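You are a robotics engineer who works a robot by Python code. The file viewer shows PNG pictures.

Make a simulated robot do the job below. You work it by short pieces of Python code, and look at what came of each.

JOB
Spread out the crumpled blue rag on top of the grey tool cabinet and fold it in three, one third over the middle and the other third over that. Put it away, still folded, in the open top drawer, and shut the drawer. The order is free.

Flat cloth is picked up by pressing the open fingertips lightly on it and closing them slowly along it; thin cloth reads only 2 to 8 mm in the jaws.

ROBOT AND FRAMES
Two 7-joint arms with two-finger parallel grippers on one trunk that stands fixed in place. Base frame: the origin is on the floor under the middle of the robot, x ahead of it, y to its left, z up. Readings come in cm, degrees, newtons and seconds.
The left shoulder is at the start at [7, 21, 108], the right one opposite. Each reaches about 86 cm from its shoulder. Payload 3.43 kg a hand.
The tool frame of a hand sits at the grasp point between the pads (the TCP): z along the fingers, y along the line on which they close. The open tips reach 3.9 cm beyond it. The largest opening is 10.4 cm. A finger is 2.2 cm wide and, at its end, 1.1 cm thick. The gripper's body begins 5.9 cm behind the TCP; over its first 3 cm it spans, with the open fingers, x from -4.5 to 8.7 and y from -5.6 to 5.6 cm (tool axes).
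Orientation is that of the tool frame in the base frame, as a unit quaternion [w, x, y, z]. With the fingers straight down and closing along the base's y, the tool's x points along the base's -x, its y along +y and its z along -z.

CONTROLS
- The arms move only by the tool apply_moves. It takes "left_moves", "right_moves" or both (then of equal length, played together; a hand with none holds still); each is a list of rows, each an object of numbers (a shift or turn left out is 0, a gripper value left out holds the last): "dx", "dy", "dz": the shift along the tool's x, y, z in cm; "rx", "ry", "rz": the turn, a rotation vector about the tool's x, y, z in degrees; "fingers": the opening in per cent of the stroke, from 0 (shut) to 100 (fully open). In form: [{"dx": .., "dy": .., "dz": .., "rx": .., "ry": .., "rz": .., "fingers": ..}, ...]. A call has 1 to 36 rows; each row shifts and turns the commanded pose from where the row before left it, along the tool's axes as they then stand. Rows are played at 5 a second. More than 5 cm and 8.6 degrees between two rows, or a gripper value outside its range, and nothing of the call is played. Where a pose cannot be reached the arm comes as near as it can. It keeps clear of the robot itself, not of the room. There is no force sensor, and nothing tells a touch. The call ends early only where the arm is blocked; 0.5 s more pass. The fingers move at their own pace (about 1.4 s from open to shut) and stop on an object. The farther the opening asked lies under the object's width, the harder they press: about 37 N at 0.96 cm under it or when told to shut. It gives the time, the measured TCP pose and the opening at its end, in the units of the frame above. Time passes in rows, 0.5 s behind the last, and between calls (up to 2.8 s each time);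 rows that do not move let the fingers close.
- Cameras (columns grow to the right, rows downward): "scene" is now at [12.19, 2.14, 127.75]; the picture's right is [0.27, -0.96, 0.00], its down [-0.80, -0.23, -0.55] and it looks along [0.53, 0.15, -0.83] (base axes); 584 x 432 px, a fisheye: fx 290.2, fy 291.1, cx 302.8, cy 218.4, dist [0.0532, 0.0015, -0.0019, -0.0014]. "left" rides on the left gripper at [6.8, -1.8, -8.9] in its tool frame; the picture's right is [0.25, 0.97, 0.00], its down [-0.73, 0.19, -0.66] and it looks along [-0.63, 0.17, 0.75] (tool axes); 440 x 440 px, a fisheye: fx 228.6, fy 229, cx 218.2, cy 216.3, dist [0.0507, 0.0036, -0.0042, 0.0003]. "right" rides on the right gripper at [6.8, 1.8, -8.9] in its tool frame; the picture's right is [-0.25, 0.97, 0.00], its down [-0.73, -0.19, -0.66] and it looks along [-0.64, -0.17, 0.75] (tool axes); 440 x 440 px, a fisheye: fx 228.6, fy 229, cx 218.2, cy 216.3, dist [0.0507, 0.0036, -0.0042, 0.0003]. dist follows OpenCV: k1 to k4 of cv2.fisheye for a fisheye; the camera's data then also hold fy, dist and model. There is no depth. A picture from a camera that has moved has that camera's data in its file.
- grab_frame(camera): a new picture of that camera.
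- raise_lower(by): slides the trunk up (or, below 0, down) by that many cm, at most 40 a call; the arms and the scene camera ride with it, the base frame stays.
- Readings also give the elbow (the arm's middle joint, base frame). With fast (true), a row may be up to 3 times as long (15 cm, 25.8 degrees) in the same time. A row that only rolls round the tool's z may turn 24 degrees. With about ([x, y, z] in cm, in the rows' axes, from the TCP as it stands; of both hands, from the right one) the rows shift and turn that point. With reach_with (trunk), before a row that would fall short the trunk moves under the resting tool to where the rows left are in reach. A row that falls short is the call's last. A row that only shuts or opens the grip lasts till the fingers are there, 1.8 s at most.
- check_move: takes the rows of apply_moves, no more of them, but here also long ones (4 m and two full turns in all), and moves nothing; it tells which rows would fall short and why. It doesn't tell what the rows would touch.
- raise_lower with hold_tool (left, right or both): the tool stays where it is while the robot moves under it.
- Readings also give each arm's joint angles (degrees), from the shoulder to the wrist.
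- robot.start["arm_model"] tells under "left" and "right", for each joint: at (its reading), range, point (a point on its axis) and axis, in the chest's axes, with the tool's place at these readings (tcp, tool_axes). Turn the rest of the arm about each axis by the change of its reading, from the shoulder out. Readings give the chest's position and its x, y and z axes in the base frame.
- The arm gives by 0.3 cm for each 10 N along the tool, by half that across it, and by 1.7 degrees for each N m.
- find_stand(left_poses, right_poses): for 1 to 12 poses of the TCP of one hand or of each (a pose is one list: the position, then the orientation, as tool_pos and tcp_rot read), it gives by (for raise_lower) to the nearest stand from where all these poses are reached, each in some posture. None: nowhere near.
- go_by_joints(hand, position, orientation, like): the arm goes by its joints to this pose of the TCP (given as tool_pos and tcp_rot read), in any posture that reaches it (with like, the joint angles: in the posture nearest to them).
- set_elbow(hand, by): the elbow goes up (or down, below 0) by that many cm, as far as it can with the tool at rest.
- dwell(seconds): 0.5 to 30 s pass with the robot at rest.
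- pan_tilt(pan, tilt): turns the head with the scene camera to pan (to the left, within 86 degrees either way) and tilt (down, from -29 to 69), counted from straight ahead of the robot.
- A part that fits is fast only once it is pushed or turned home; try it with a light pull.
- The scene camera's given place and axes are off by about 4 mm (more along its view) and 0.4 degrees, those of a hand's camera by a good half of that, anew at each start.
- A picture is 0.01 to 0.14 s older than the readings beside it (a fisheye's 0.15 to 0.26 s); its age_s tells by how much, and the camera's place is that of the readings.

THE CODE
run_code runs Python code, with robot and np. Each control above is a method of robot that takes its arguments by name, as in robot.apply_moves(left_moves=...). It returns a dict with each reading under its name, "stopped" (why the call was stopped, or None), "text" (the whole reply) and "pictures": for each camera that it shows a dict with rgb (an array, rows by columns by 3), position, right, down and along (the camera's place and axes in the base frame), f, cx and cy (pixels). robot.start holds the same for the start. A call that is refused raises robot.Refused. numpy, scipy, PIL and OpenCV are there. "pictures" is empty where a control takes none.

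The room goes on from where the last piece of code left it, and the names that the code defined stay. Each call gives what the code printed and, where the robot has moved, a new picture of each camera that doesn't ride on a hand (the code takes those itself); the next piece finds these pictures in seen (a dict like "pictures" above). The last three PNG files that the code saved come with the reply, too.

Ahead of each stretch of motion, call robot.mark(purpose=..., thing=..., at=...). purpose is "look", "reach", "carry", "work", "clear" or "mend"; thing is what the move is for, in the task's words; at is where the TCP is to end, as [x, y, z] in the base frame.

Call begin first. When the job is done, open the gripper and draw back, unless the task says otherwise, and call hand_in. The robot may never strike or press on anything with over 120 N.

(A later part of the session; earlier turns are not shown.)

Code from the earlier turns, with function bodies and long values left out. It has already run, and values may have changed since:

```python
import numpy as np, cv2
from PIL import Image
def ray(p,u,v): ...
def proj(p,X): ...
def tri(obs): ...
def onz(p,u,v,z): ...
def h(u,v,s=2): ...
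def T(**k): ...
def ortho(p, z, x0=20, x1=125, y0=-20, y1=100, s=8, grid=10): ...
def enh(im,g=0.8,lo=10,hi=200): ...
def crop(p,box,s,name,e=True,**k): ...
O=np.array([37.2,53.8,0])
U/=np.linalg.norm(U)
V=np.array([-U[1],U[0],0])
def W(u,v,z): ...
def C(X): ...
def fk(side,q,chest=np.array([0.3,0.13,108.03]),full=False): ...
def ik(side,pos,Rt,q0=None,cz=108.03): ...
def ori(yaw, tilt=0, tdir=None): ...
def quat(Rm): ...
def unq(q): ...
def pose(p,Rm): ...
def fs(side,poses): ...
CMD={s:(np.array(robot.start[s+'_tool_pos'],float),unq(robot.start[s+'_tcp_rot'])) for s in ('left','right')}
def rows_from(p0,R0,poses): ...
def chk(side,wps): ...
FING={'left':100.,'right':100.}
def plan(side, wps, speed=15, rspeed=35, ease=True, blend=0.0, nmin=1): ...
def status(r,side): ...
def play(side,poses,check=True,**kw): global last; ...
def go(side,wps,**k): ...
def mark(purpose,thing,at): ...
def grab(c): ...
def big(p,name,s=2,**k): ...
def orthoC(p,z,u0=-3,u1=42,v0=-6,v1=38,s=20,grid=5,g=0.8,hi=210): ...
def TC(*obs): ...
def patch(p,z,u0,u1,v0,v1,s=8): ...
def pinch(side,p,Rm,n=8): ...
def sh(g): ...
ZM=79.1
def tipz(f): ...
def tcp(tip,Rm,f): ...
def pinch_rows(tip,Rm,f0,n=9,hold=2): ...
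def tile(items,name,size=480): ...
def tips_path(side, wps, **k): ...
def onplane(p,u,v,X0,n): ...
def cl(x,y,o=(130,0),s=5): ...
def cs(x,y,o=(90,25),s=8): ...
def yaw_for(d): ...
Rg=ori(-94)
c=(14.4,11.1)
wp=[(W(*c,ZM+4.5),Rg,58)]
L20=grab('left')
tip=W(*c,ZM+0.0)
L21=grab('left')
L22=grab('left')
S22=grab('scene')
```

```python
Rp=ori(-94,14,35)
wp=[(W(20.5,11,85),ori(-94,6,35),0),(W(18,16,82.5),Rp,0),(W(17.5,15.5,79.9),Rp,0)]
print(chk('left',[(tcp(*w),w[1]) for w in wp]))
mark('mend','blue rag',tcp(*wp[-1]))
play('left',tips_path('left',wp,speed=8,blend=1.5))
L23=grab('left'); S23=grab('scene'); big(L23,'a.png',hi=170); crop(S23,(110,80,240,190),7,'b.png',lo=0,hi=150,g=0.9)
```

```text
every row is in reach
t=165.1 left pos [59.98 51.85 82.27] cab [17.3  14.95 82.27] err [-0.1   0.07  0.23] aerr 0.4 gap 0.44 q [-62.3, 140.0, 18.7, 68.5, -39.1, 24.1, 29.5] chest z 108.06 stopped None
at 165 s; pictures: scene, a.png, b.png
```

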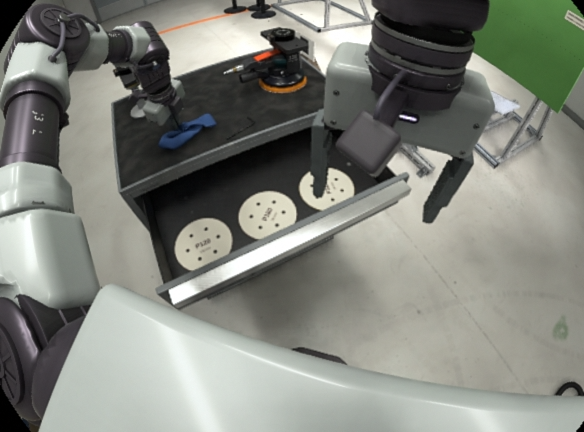

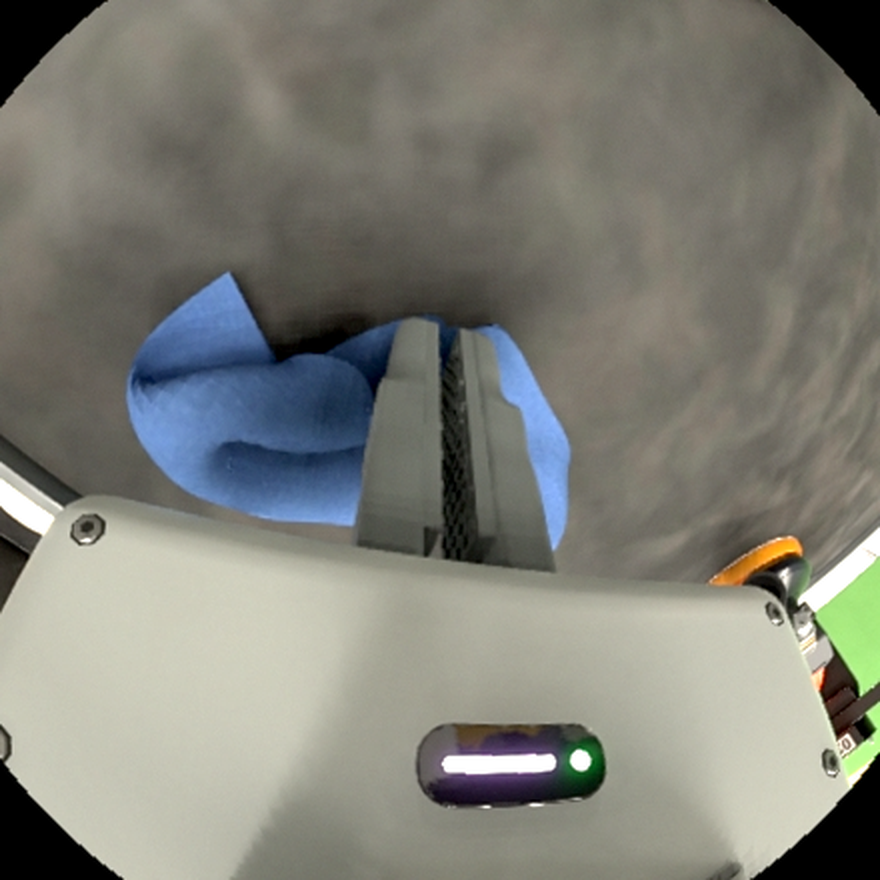

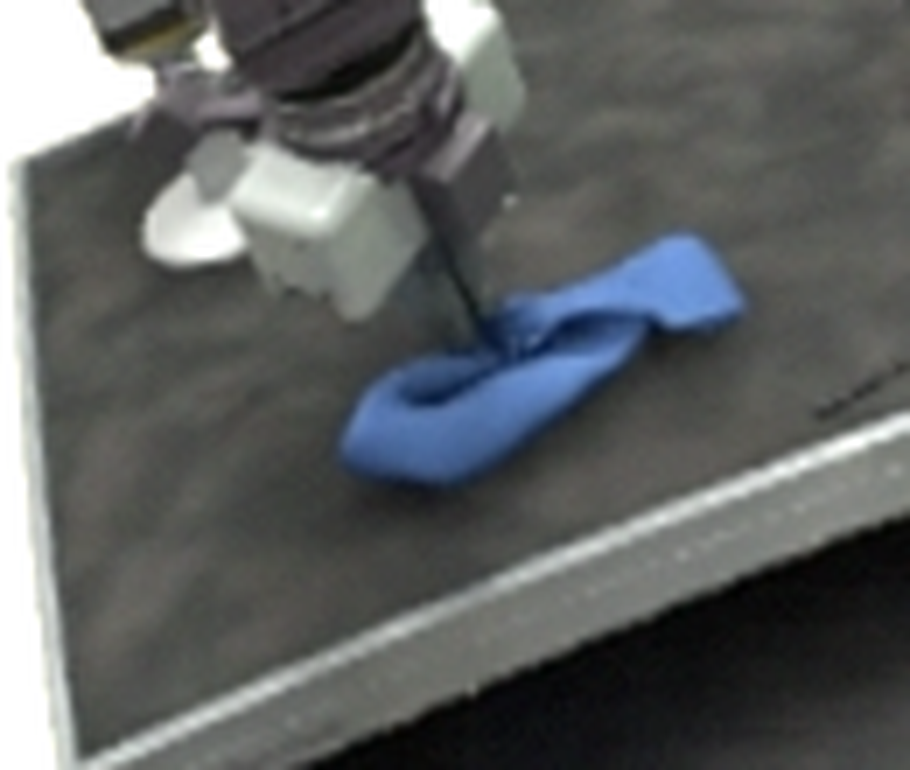

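```python
def chain(side,*parts):
    # parts: callables returning pose lists, each planned from the end of the one before
    save=(CMD[side],FING[side]); out=[]
    for f in parts:
        ps=f(); out+=ps; CMD[side]=(ps[-1][0],ps[-1][1]); FING[side]=ps[-1][2]
    CMD[side],FING[side]=save
    return out
mark('clear','blue rag',W(16,11,95))
poses=chain('left',lambda:[(tcp(W(17.5,15.5,79.9+0.15*(i+1)),Rp,f),Rp,f) for i,f in enumerate((14,28,42))],
  lambda:plan('left',[(W(17.3,14,88),ori(-88,10,35),60),(W(16,10.5,95),ori(-45),100)],speed=12,rspeed=38,blend=3))
play('left',poses)
L24=grab('left'); S24=grab('scene'); big(L24,'a.png',hi=170); crop(S24,(130,90,240,180),9,'b.png',lo=0,hi=150,g=0.9); orthoC(L24,79.6,u0=0,u1=34,v0=-1,v1=27,s=28,hi=170,g=1).save('c.png')
```

```text
t=168.2 left pos [55.73 49.77 95.15] cab [15.82 10.46 95.15] err [-0.16  0.1   0.15] aerr 0.3 gap 10.42 q [-51.7, 144.1, 20.7, 59.2, -66.5, 47.5, 59.8] chest z 108.06 stopped None
at 168 s; pictures: scene, a.png, b.png, c.png
```

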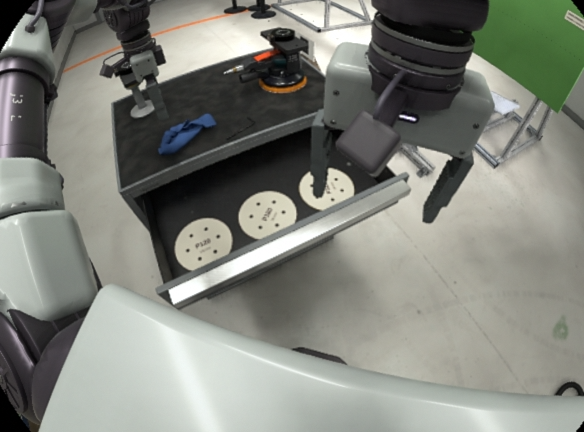

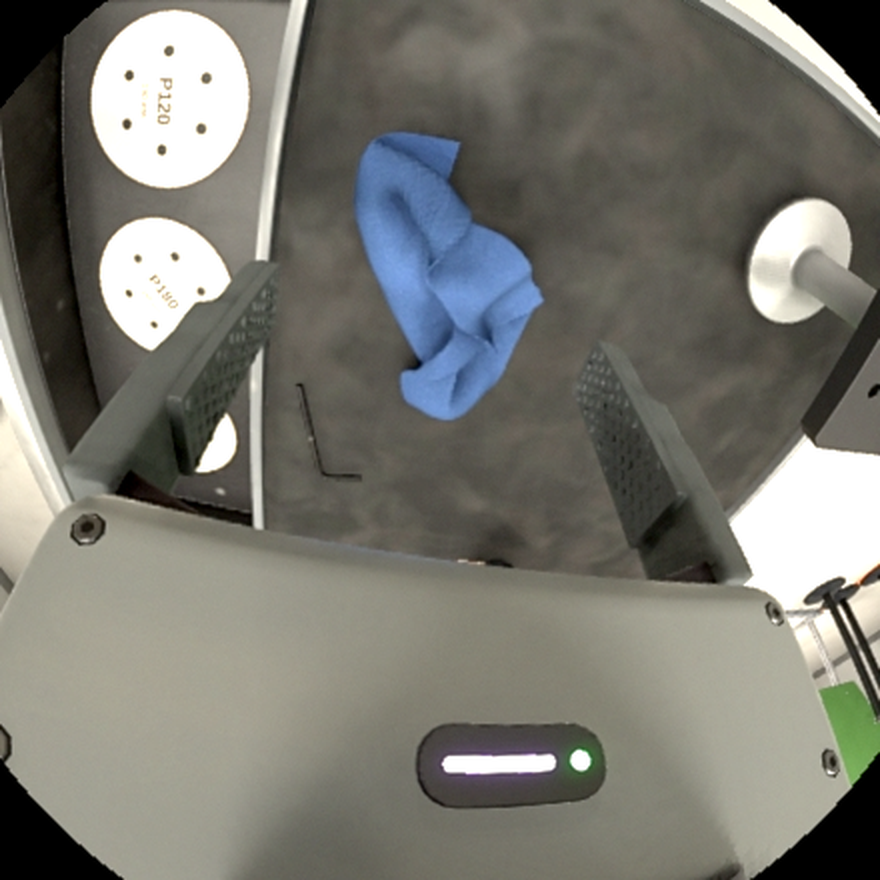

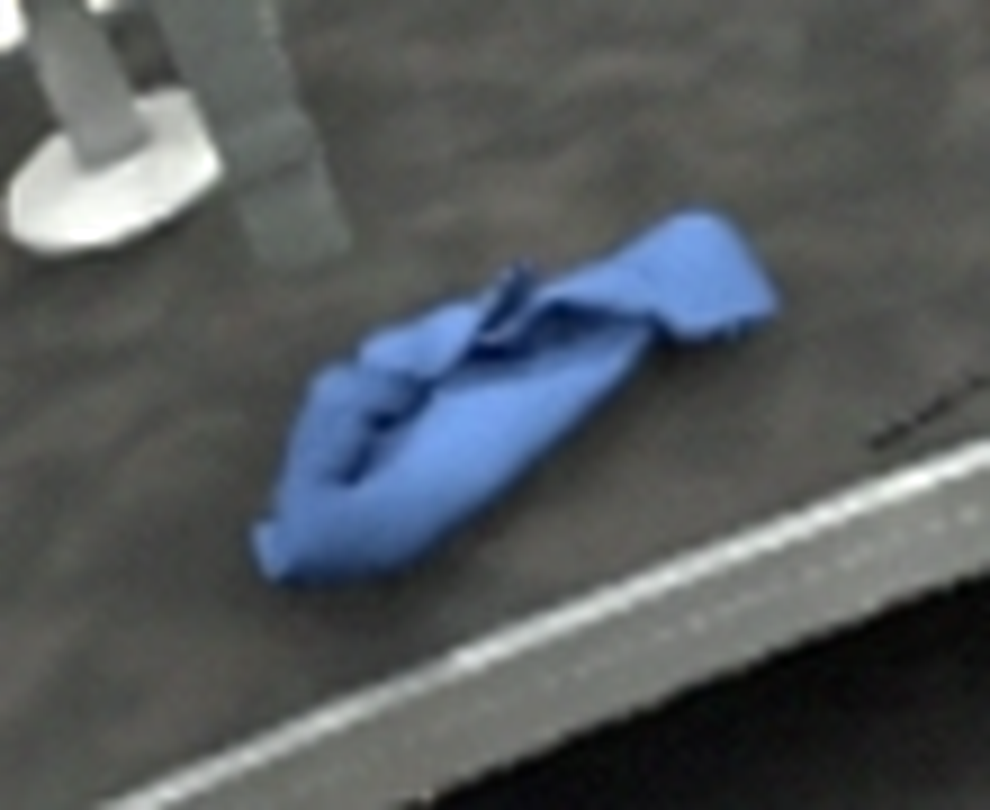

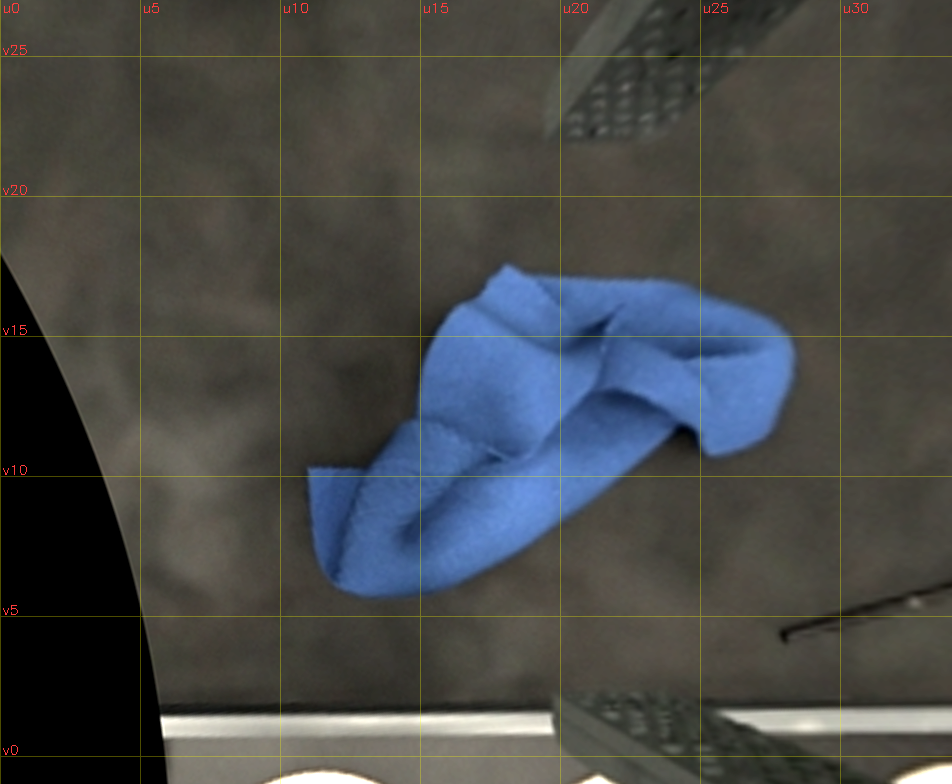

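```python
a=L24['rgb'].astype(float); g=a[...,2]
im=Image.fromarray(np.clip((g-50)/(160-50)*255,0,255).astype(np.uint8)).crop((170,58,285,218)); im.resize((im.width*7,im.height*7),Image.BICUBIC).save('a.png')
a=S24['rgb'].astype(float); g=a[...,2]
im=Image.fromarray(np.clip((g-20)/(150-20)*255,0,255).astype(np.uint8)).crop((152,106,222,160)); im.resize((im.width*14,im.height*14),Image.BICUBIC).save('b.png')
print('up',TC((L24,*h(543,300)),(S24,*cs(522,262,(130,90),9))))
print('left corner',TC((L24,*h(460,142)),(S24,*cs(255,525,(130,90),9))))
print('right',TC((L24,*h(402,374)),(S24,*cs(690,335,(130,90),9))),TC((L24,*h(447,419)),(S24,*cs(695,210,(130,90),9))))
```

```text
up (array([20.21, 18.47, 79.2 ]), [1.96, 1.96])
left corner (array([11.35, 10.33, 80.55]), [0.46, 0.46])
right (array([25.32, 10.89, 80.48]), [0.43, 0.43]) (array([26.81, 14.27, 82.22]), [0.53, 0.53])
at 168 s; pictures: a.png, b.png
```

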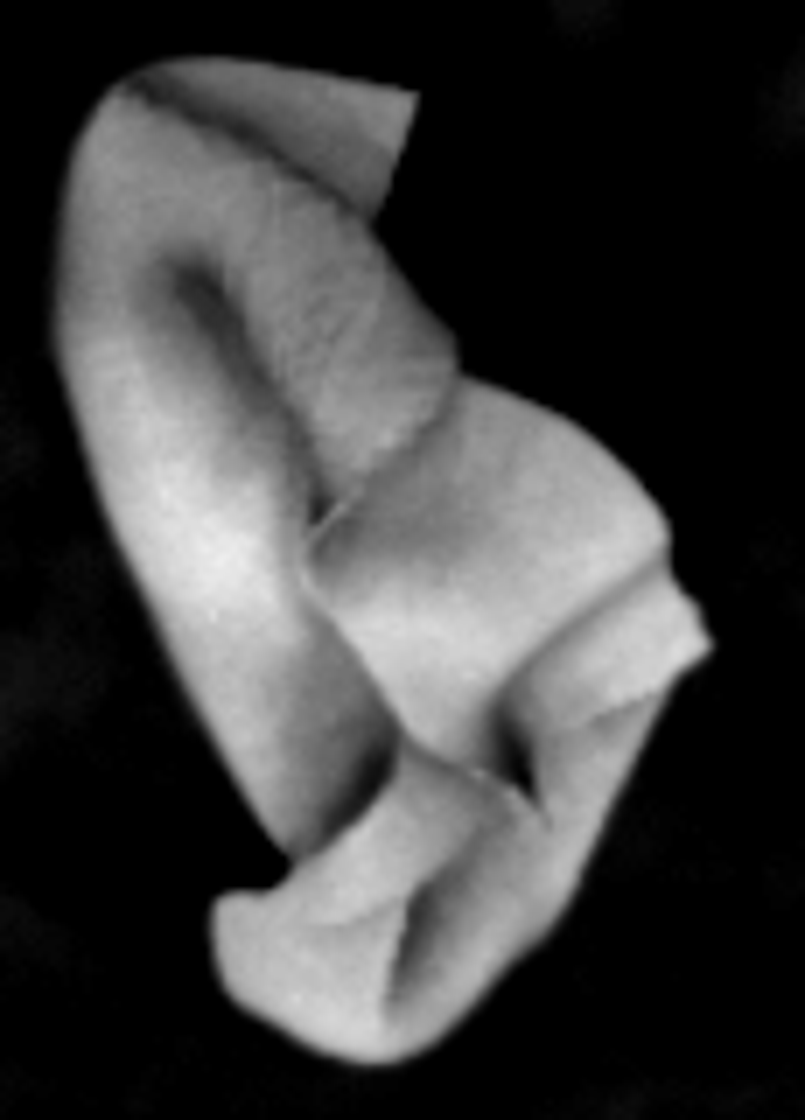

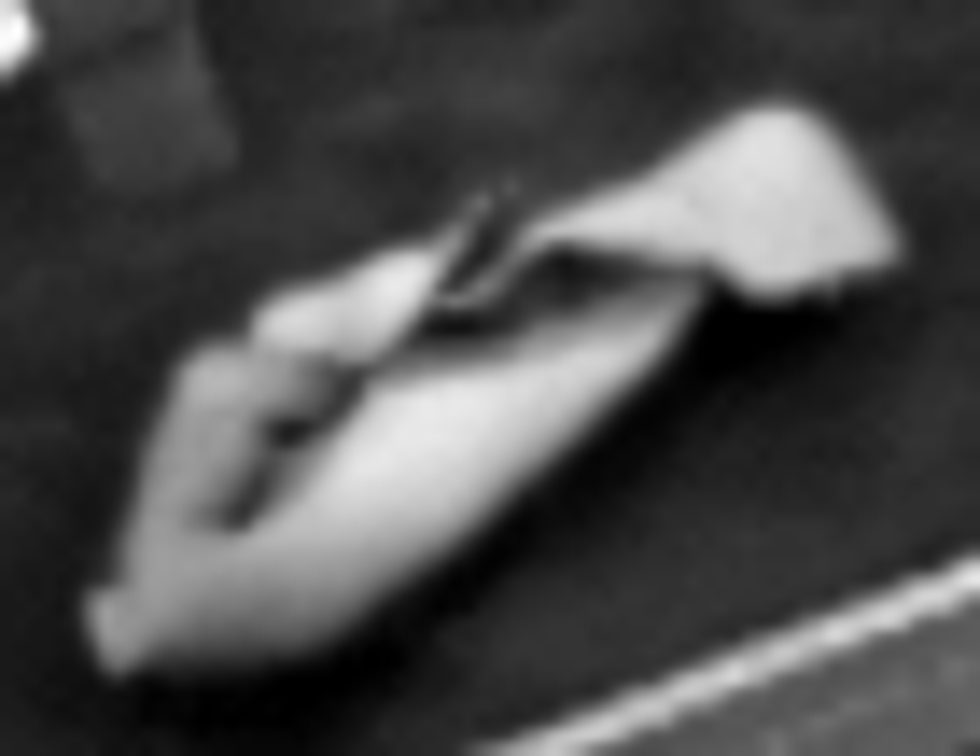

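```python
Rg=ori(-32); c=(12.1,7.3)
mark('reach','blue rag',tcp(W(*c,ZM),Rg,0))
play('left',tips_path('left',[(W(*c,ZM+4.5),Rg,54)],speed=10))
L25=grab('left'); big(L25,'a.png',hi=170); orthoC(L25,79.6,u0=2,u1=26,v0=-1,v1=20,s=40,hi=170,g=1,grid=2).save('c.png')
```

```text
t=169.9 left pos [50.79 50.08 86.82] cab [12.15  7.13 86.82] err [-0.08 -0.15  0.1 ] aerr 0.4 gap 5.62 q [-52.6, 130.6, 28.4, 77.5, -64.2, 29.1, 80.0] chest z 108.06 stopped None
at 170 s; pictures: scene, a.png, c.png
```

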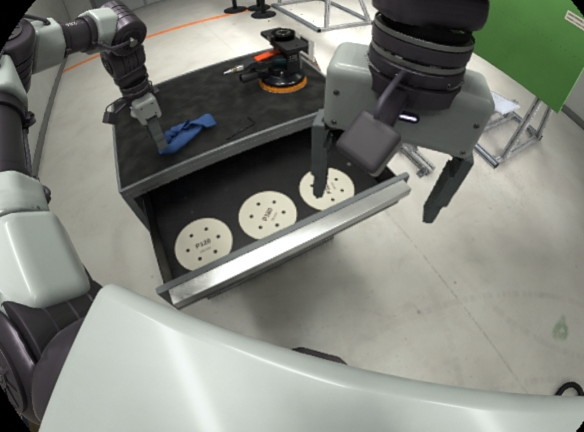

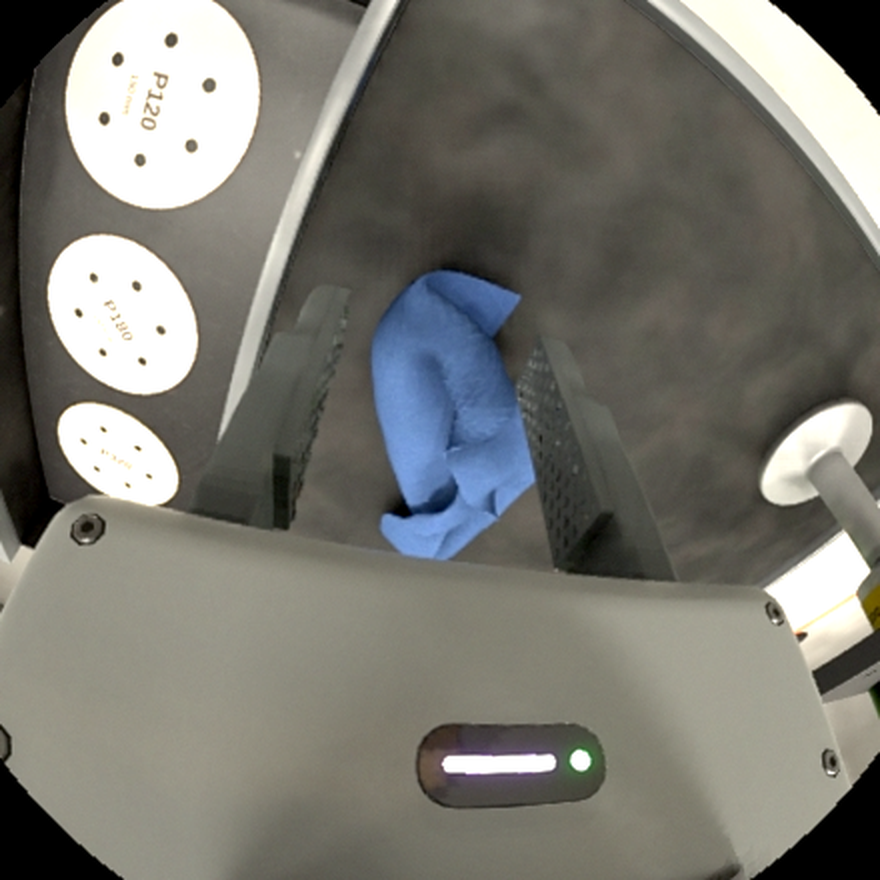

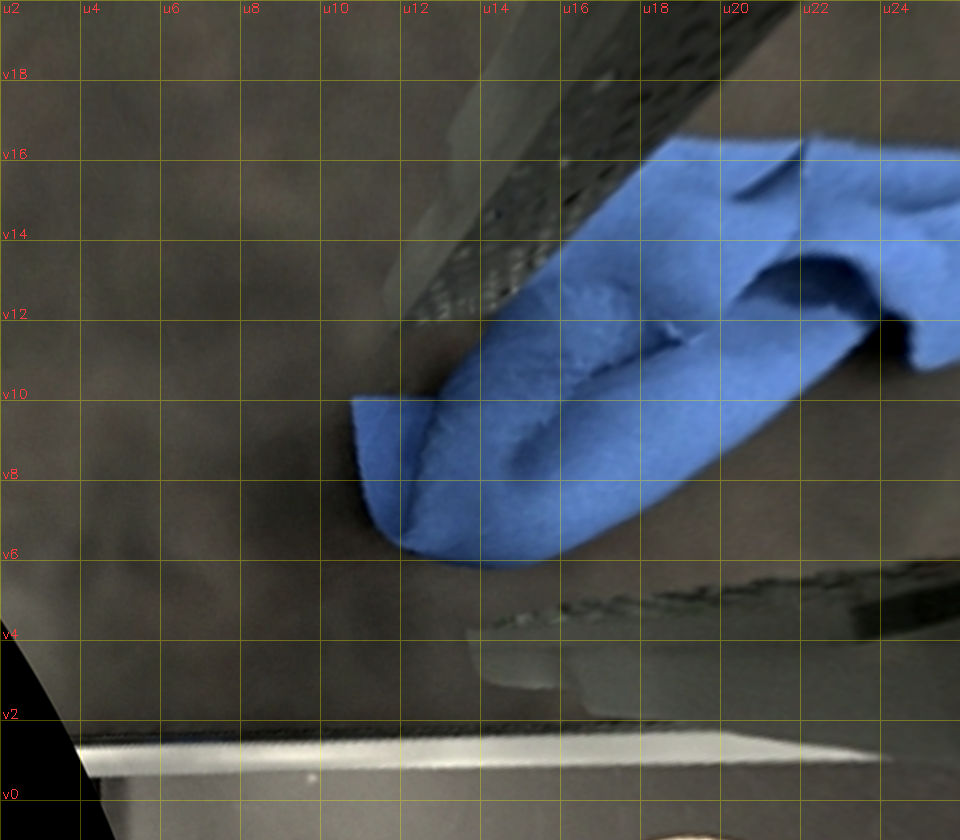

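```python
c=(11.85,7.0); tip=W(*c,ZM-0.1)
play('left',tips_path('left',[(tip,Rg,54)],speed=5)+pinch_rows(tip,Rg,54,n=8,hold=1))
L26=grab('left'); big(L26,'a.png',hi=170)
```

```text
t=173.2 left pos [50.3  50.22 81.44] cab [11.71  6.88 81.44] err [-0.18  0.02  0.23] aerr 0.1 gap 0.26 q [-58.8, 128.5, 29.1, 78.6, -58.3, 25.1, 82.0] chest z 108.06 stopped None
at 173 s; pictures: scene, a.png
```

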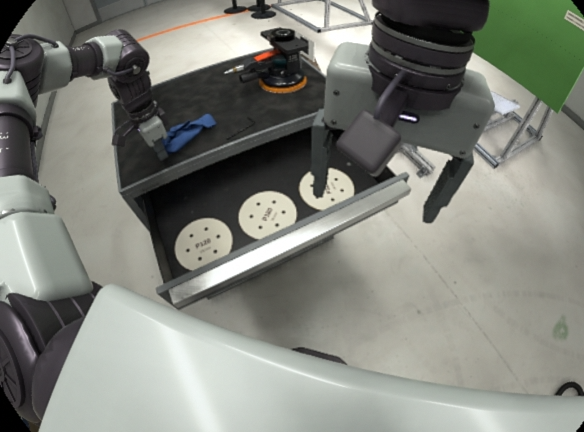

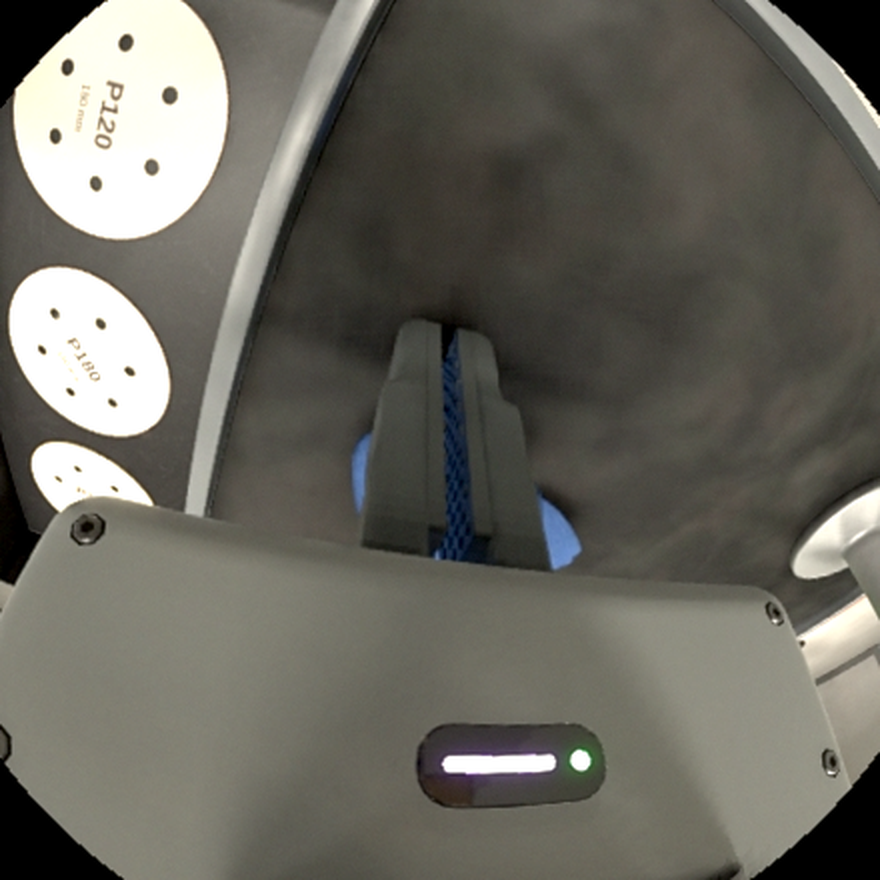

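```python
Rh=ori(-25,22,35)
wp=[(W(12.5,7.5,86),Rg,0),(W(17,12,110),Rh,0)]
print(chk('left',[(tcp(*w),w[1]) for w in wp]))
mark('work','blue rag',tcp(*wp[-1]))
play('left',tips_path('left',wp,speed=14,blend=3))
L27=grab('left'); S27=grab('scene'); big(L27,'a.png',hi=170); crop(S27,(90,10,210,160),7,'b.png',lo=0,hi=130,g=0.8)
```

```text
every row is in reach
t=176.6 left pos [ 56.98  49.74 112.33] cab [ 16.71  11.33 112.33] err [-0.    0.21  0.28] aerr 0.3 gap 0.26 q [-32.8, 145.5, 27.4, 63.6, -75.2, 32.4, 79.4] chest z 108.06 stopped None
at 177 s; pictures: scene, a.png, b.png
```

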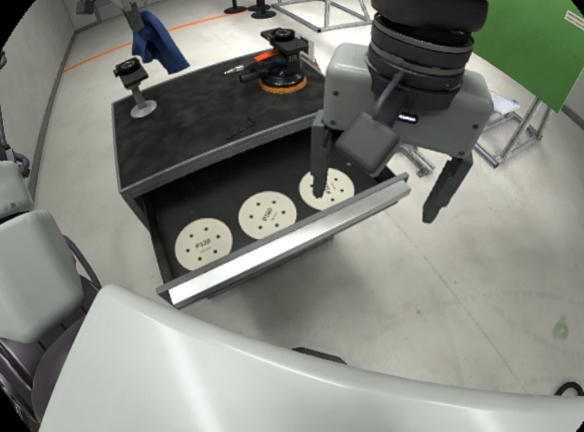

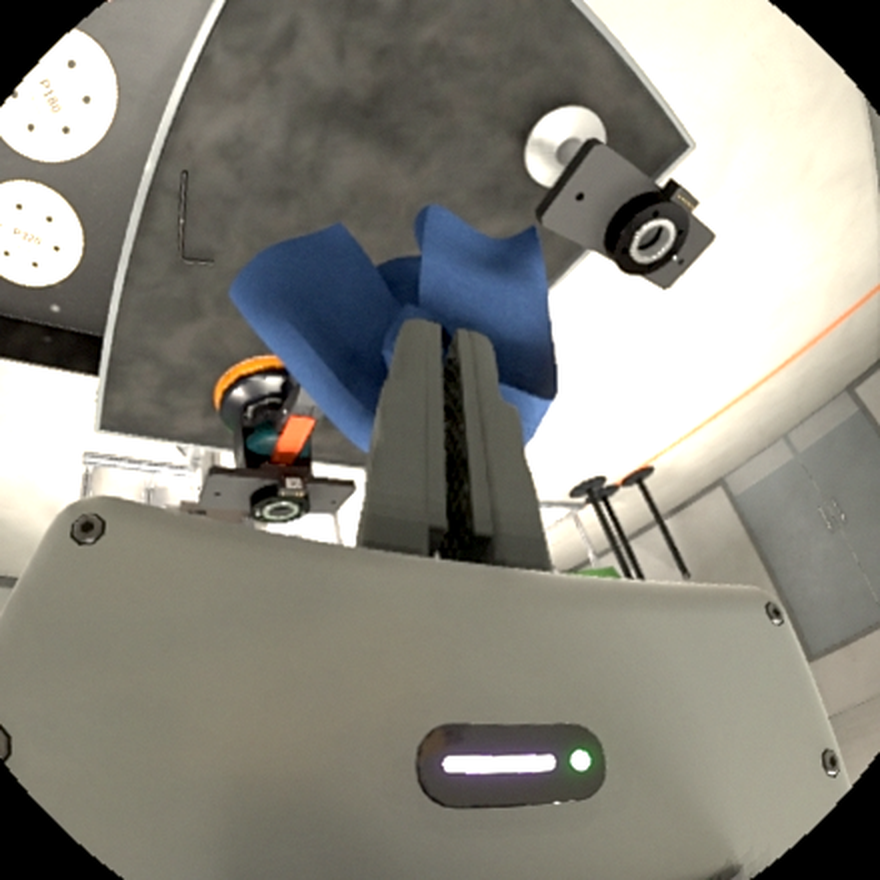

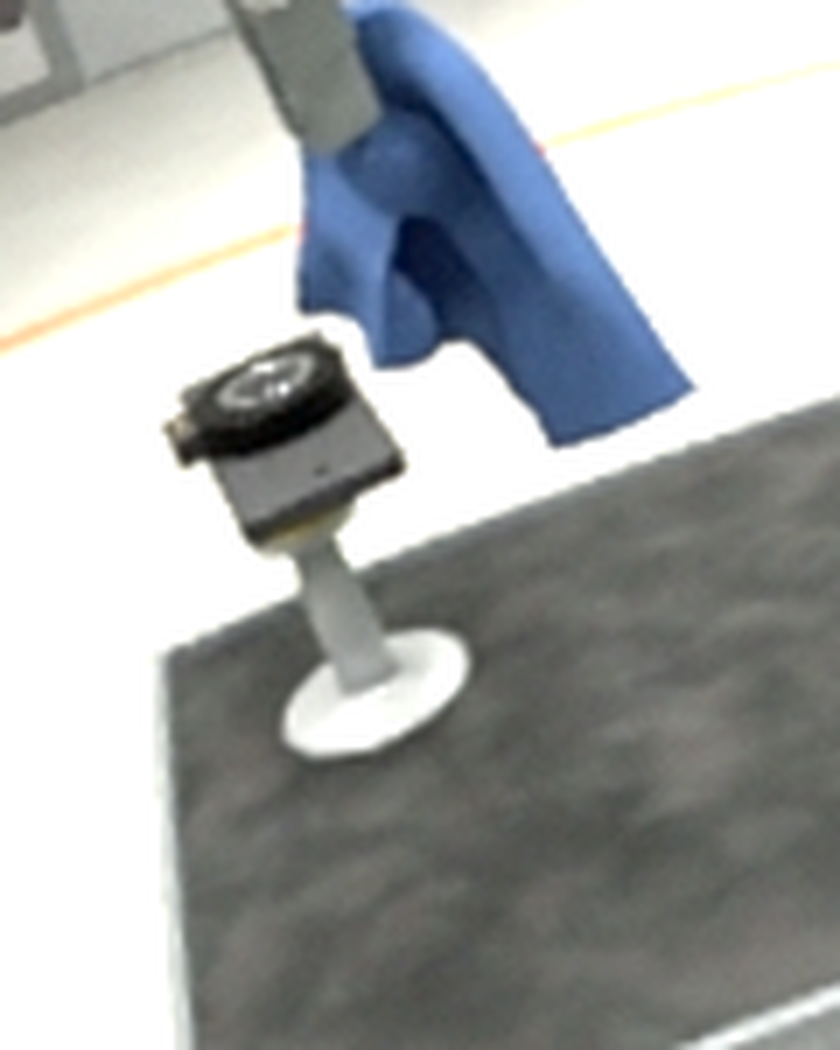

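```python
L28=grab('left'); S28=grab('scene'); crop(L28,(105,90,295,240),5,'a.png',lo=0,hi=130,g=0.9); crop(S28,(115,0,200,85),11,'b.png',lo=0,hi=130,g=0.8)
```

```text
at 178 s; pictures: a.png, b.png
```

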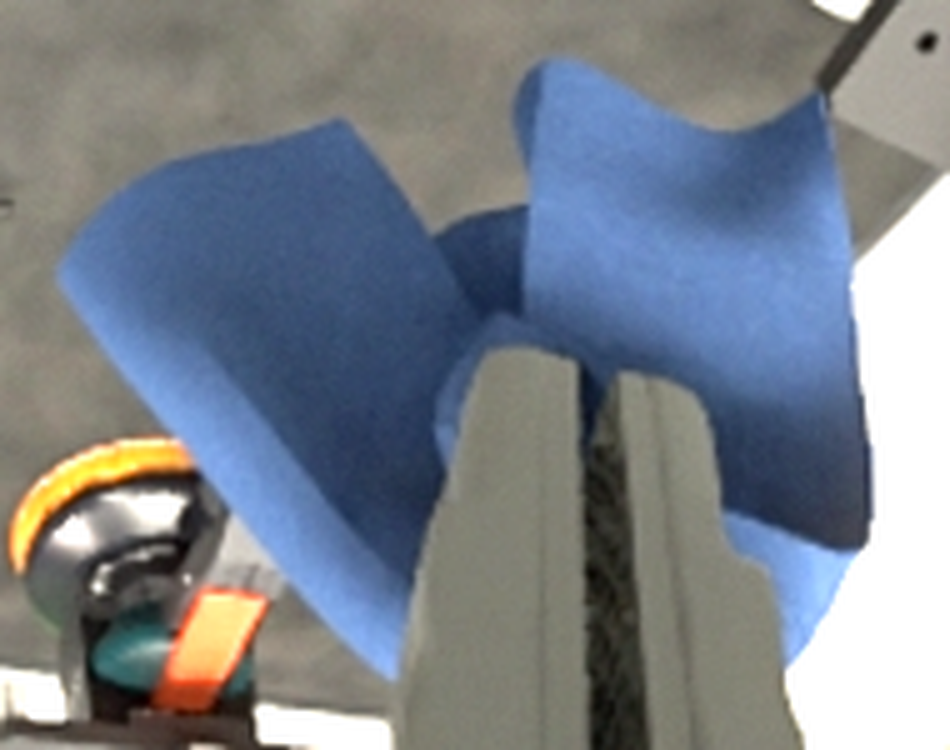

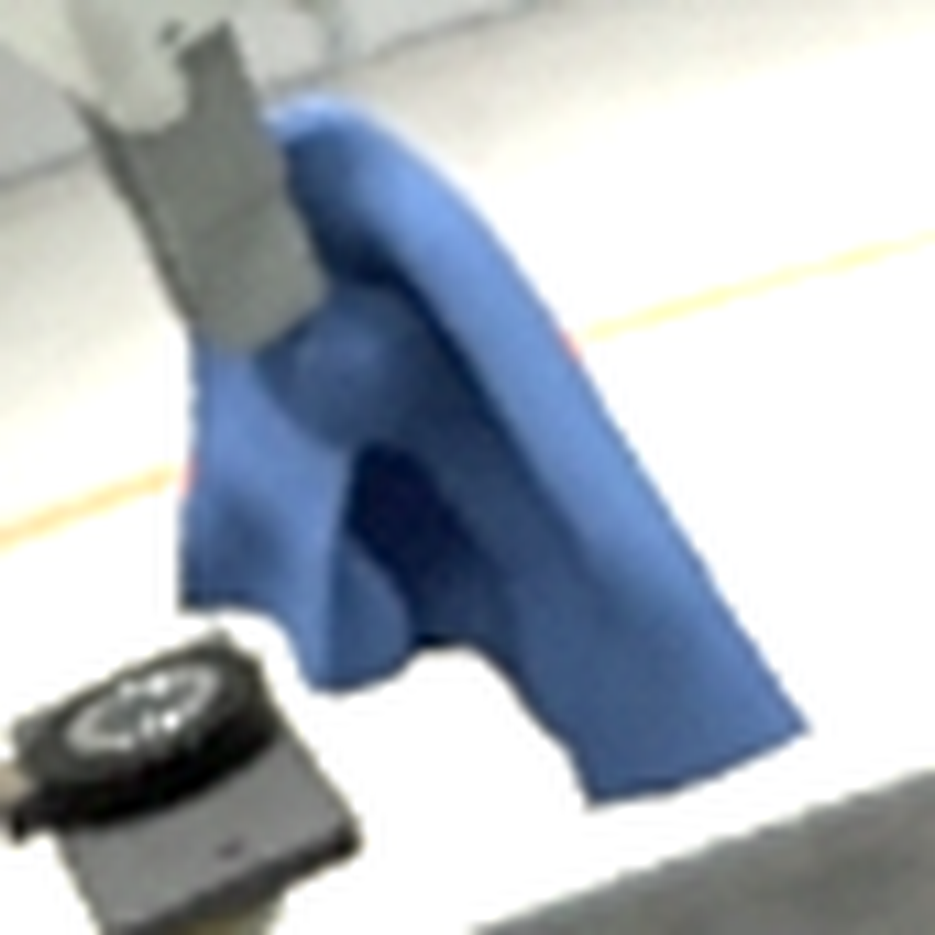

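```python
for nm,a,b in (('P1',(825,95),(185,605)),('P2',(550,60),(325,690)),('P3',(345,120),(590,800)),('P4',(60,270),(805,730)),('P4b',(170,165),(700,770)),('mid',(480,215),(440,645))):
    print(nm,TC((L28,*cl(*a,(105,90),5)),(S28,*cs(*b,(115,0),11))))
print(C(L28['position']))
```

```text
P1 (array([ 13.48,  17.18, 103.68]), [0.64, 0.64])
P2 (array([ 15.84,  13.66, 102.03]), [0.61, 0.61])
P3 (array([20.26, 12.94, 97.82]), [0.66, 0.66])
P4 (array([24.72,  8.61, 99.61]), [0.6, 0.6])
P4b (array([22.35,  9.94, 98.83]), [0.84, 0.84])
mid (array([ 18.67,  14.37, 101.92]), [0.26, 0.26])
[ 10.46743275   4.33380338 118.8       ]
at 178 s; pictures: none, as the robot has not moved
```

```python
wp=[(W(18.5,7.5,93),ori(-25,20,35),0),(W(17.5,7.8,90.5),ori(-25,18,35),0),(W(12,12,86),ori(-25,15,35),0),(W(5,15.5,82),ori(-28,12,40),0)]
print(chk('left',[(tcp(*w),w[1]) for w in wp]))
mark('work','blue rag',tcp(*wp[-1]))
play('left',tips_path('left',wp,speed=10,blend=1.5))
L29=grab('left'); S29=grab('scene'); big(L29,'a.png',hi=170); crop(S29,(100,80,230,190),7,'b.png',lo=0,hi=150,g=0.9); orthoC(S29,80.0,u0=-2,u1=34,v0=-1,v1=29,s=26,hi=170,g=1).save('c.png')
```

```text
every row is in reach
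t=182.6 left pos [51.39 60.85 84.33] cab [ 4.86 15.08 84.33] err [-0.05  0.11  0.17] aerr 0.2 gap 0.26 q [-53.4, 123.7, 22.8, 69.6, -53.9, 20.5, 74.9] chest z 107.84 stopped None
at 183 s; pictures: scene, a.png, b.png, c.png
```

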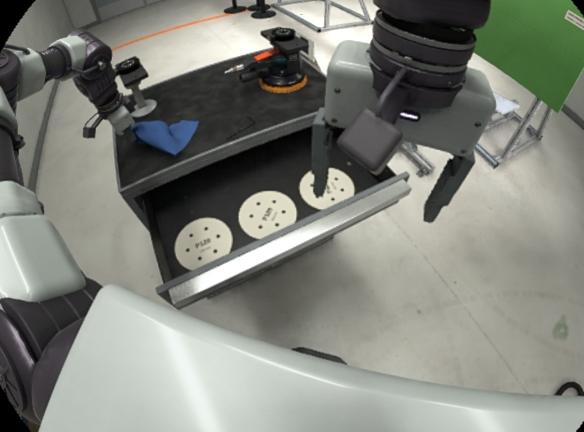

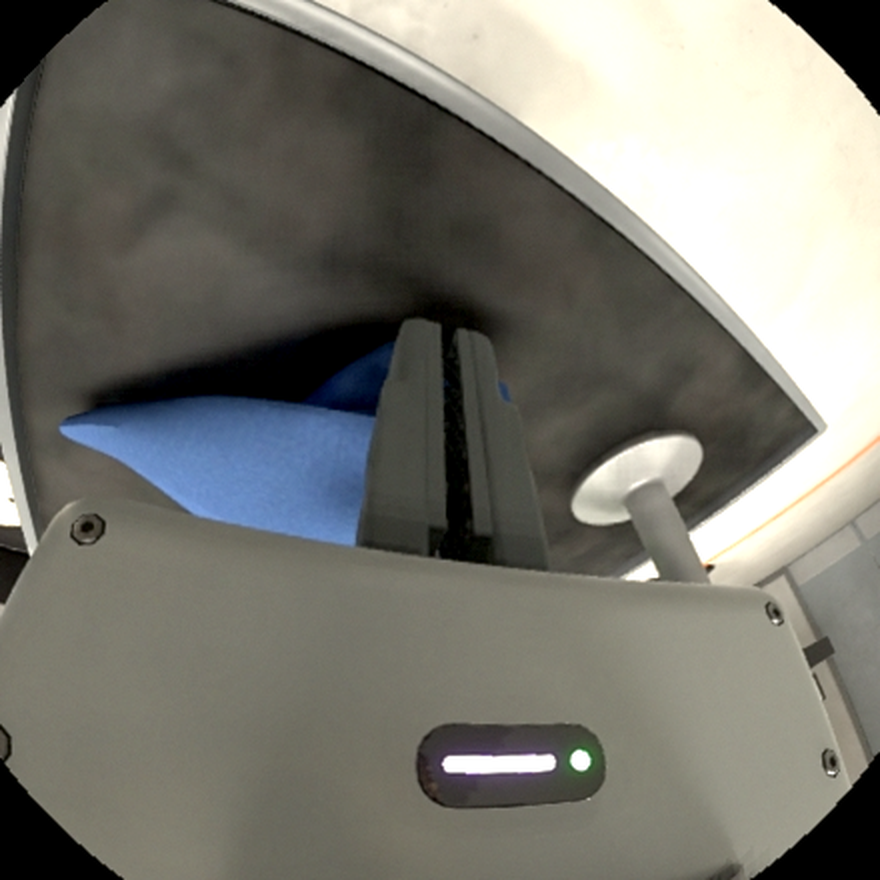

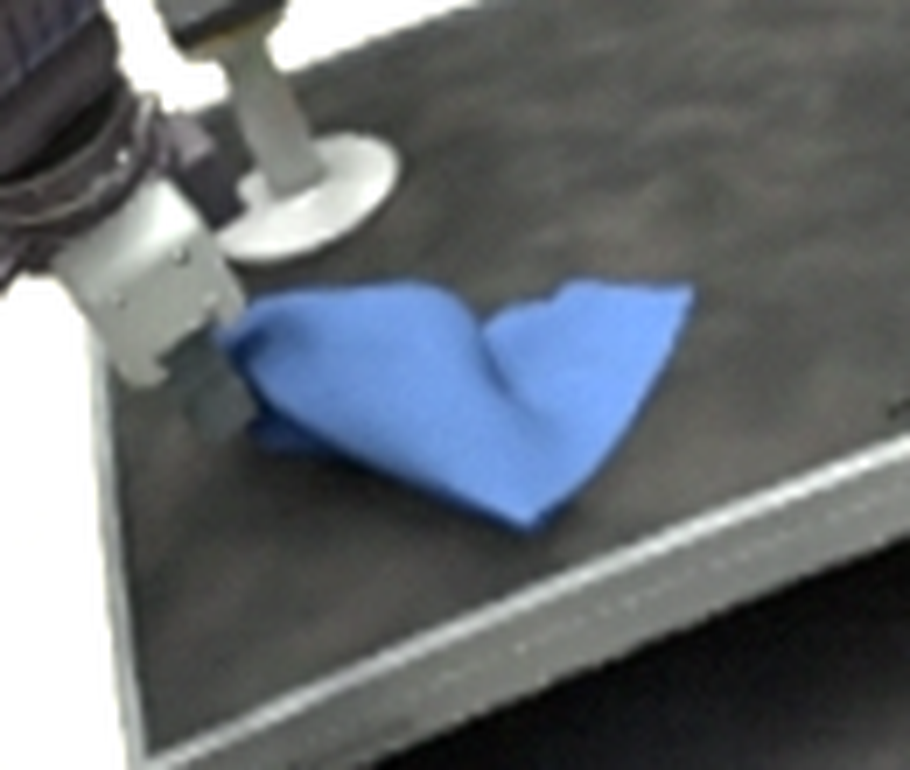

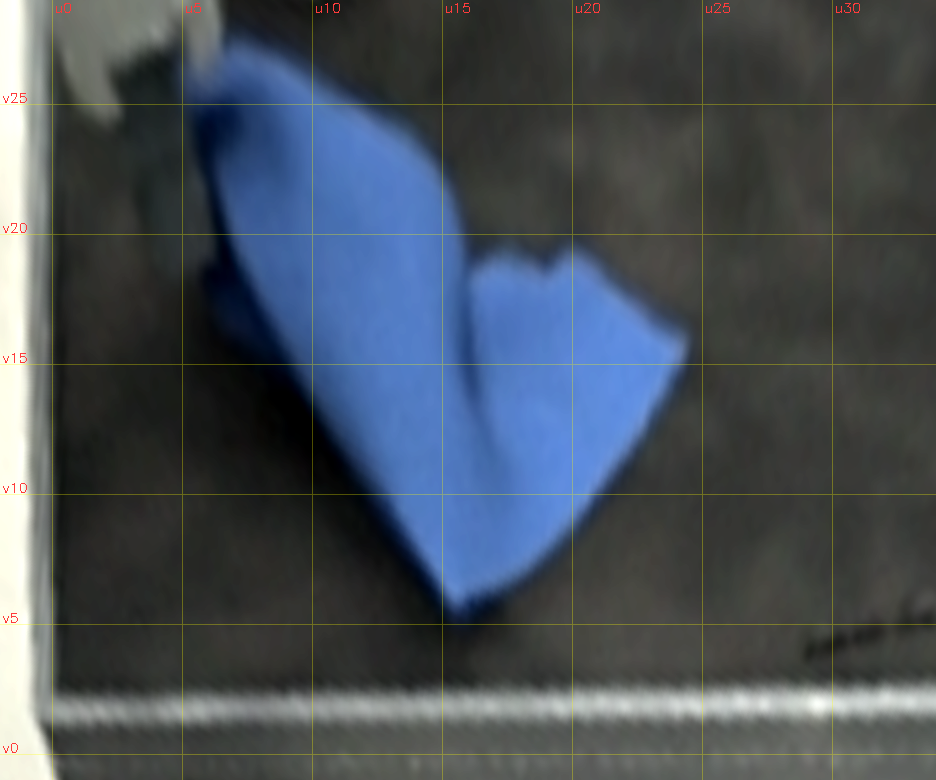

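```python
Rp=CMD['left'][1]
mark('clear','blue rag',W(13,11,96))
poses=chain('left',lambda:[(tcp(W(5-0.3*(i+1),15.5,82+0.1*(i+1)),Rp,f),Rp,f) for i,f in enumerate((14,28,42))],
  lambda:plan('left',[(W(3.5,13,92),ori(-25,8,40),60),(W(13,11,97),ori(0),100)],speed=13,rspeed=38,blend=3))
play('left',poses)
L30=grab('left'); S30=grab('scene'); big(L30,'a.png',hi=170); crop(S30,(110,90,220,180),9,'b.png',lo=0,hi=150,g=0.9); orthoC(L30,79.6,u0=-2,u1=32,v0=-1,v1=29,s=28,hi=170,g=1).save('c.png')
```

```text
t=185.5 left pos [54.2  52.22 97.05] cab [13.   11.07 97.05] err [0.05 0.05 0.05] aerr 0.2 gap 10.39 q [-49.7, 143.3, 18.4, 55.8, -70.8, 49.8, 97.7] chest z 107.89 stopped None
at 185 s; pictures: scene, a.png, b.png, c.png
```

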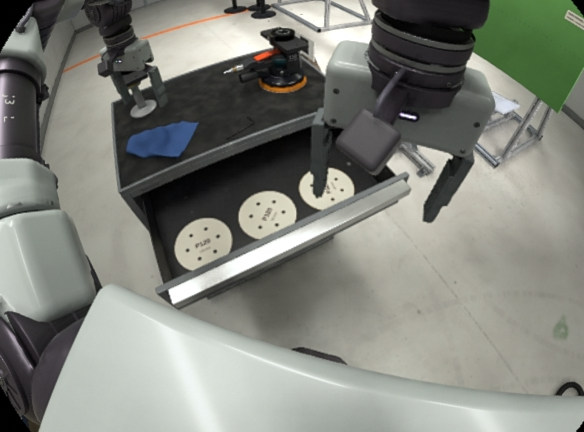

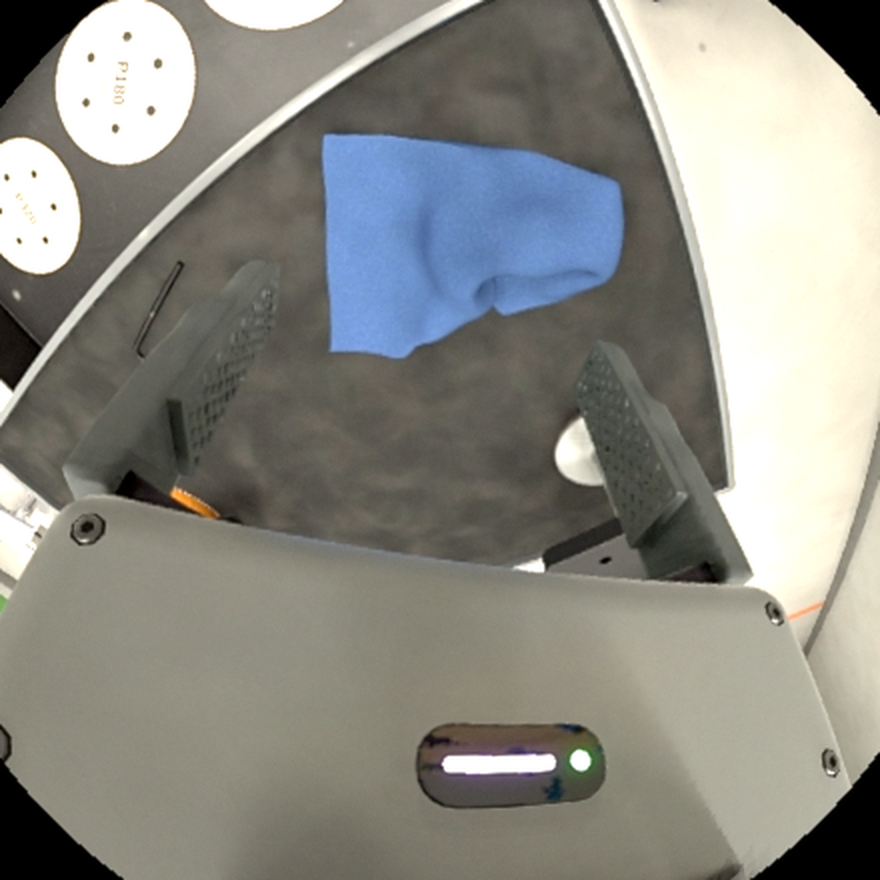

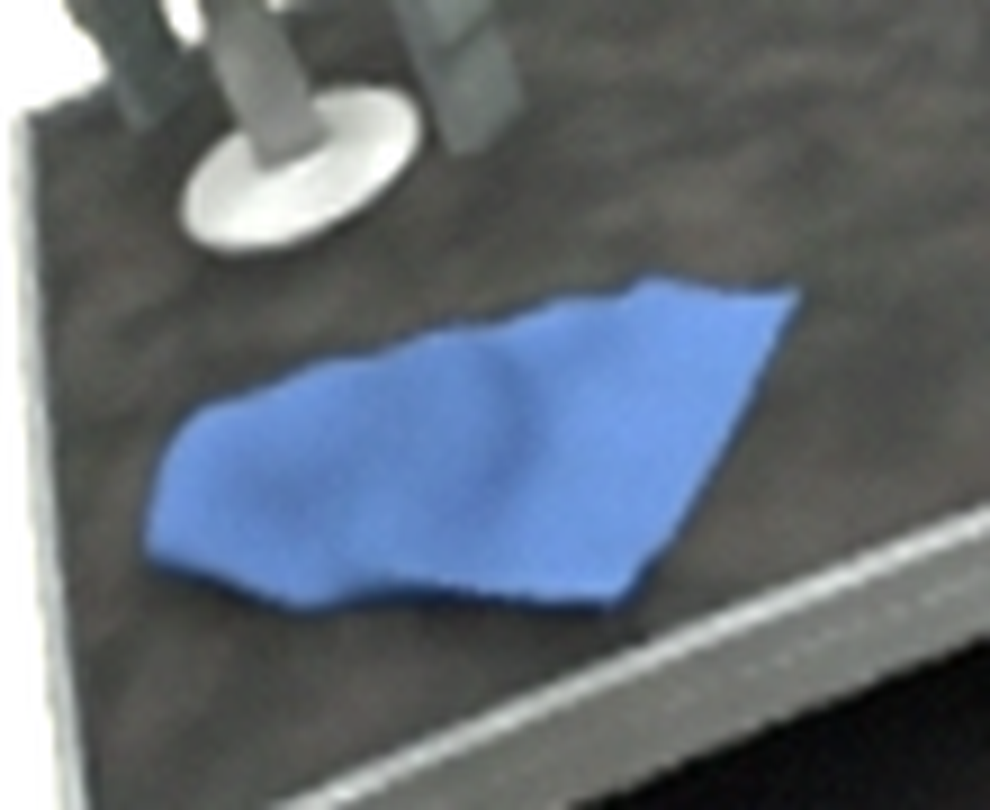

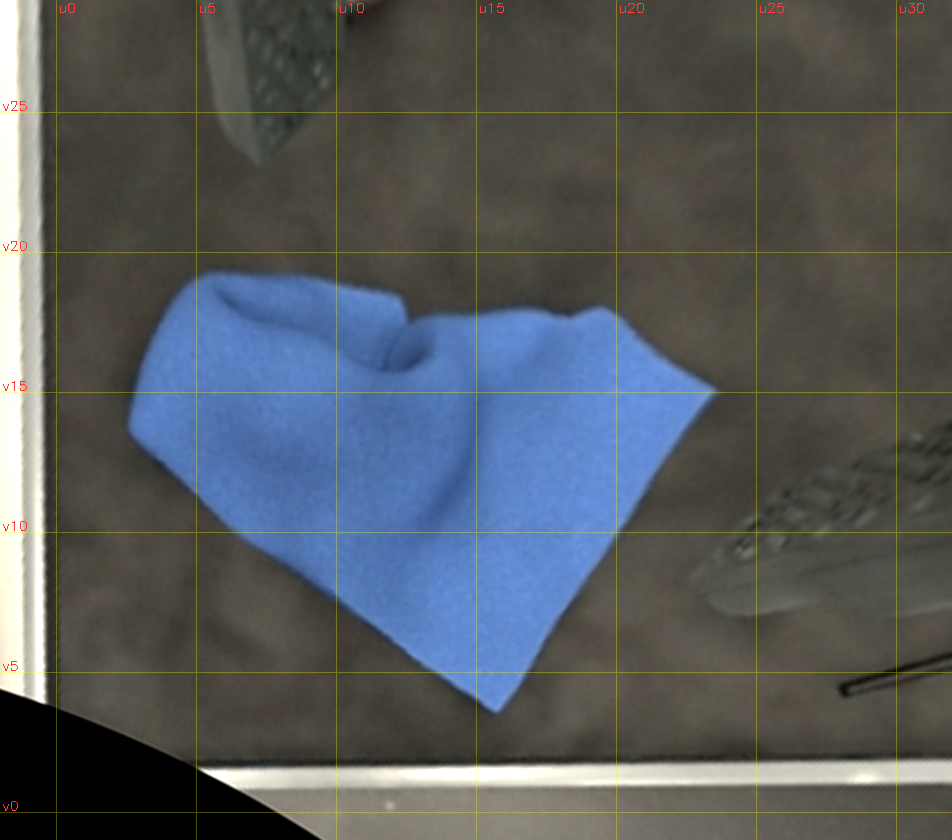

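```python
Rg=ori(9.5); c=(16.55,10.5)
mark('reach','blue rag',tcp(W(*c,ZM),Rg,0))
play('left',tips_path('left',[(W(*c,ZM+4.0),Rg,56)],speed=10))
L31=grab('left'); big(L31,'a.png',hi=170)
def fingers_on(im,c,Rm,gap,u0,v1,s):
    im=np.array(im); y=C(O+Rm[:,1])[:2]; x=C(O+Rm[:,0])[:2]
    for sg in (-1,1):
        pts=[np.array(c)+sg*y*a+x*b for a,b in ((gap/2,-1.1),(gap/2+1.1,-1.1),(gap/2+1.1,1.1),(gap/2,1.1))]
        cv2.polylines(im,[np.array([[(p[0]-u0)*s,(v1-p[1])*s] for p in pts],np.int32)],True,(255,0,0),1)
    return Image.fromarray(im)
fingers_on(orthoC(L31,79.3,u0=2,u1=28,v0=0,v1=22,s=36,hi=170,g=1,grid=2),c,Rg,5.8,2,22,36).save('c.png')
```

```text
t=187.5 left pos [56.22 49.3  86.46] cab [16.5  10.48 86.46] err [-0.05  0.02  0.21] aerr 0.3 gap 5.85 q [-62.1, 139.4, 31.0, 60.8, -63.9, 36.8, 117.6] chest z 108.13 stopped None
at 188 s; pictures: scene, a.png, c.png
```

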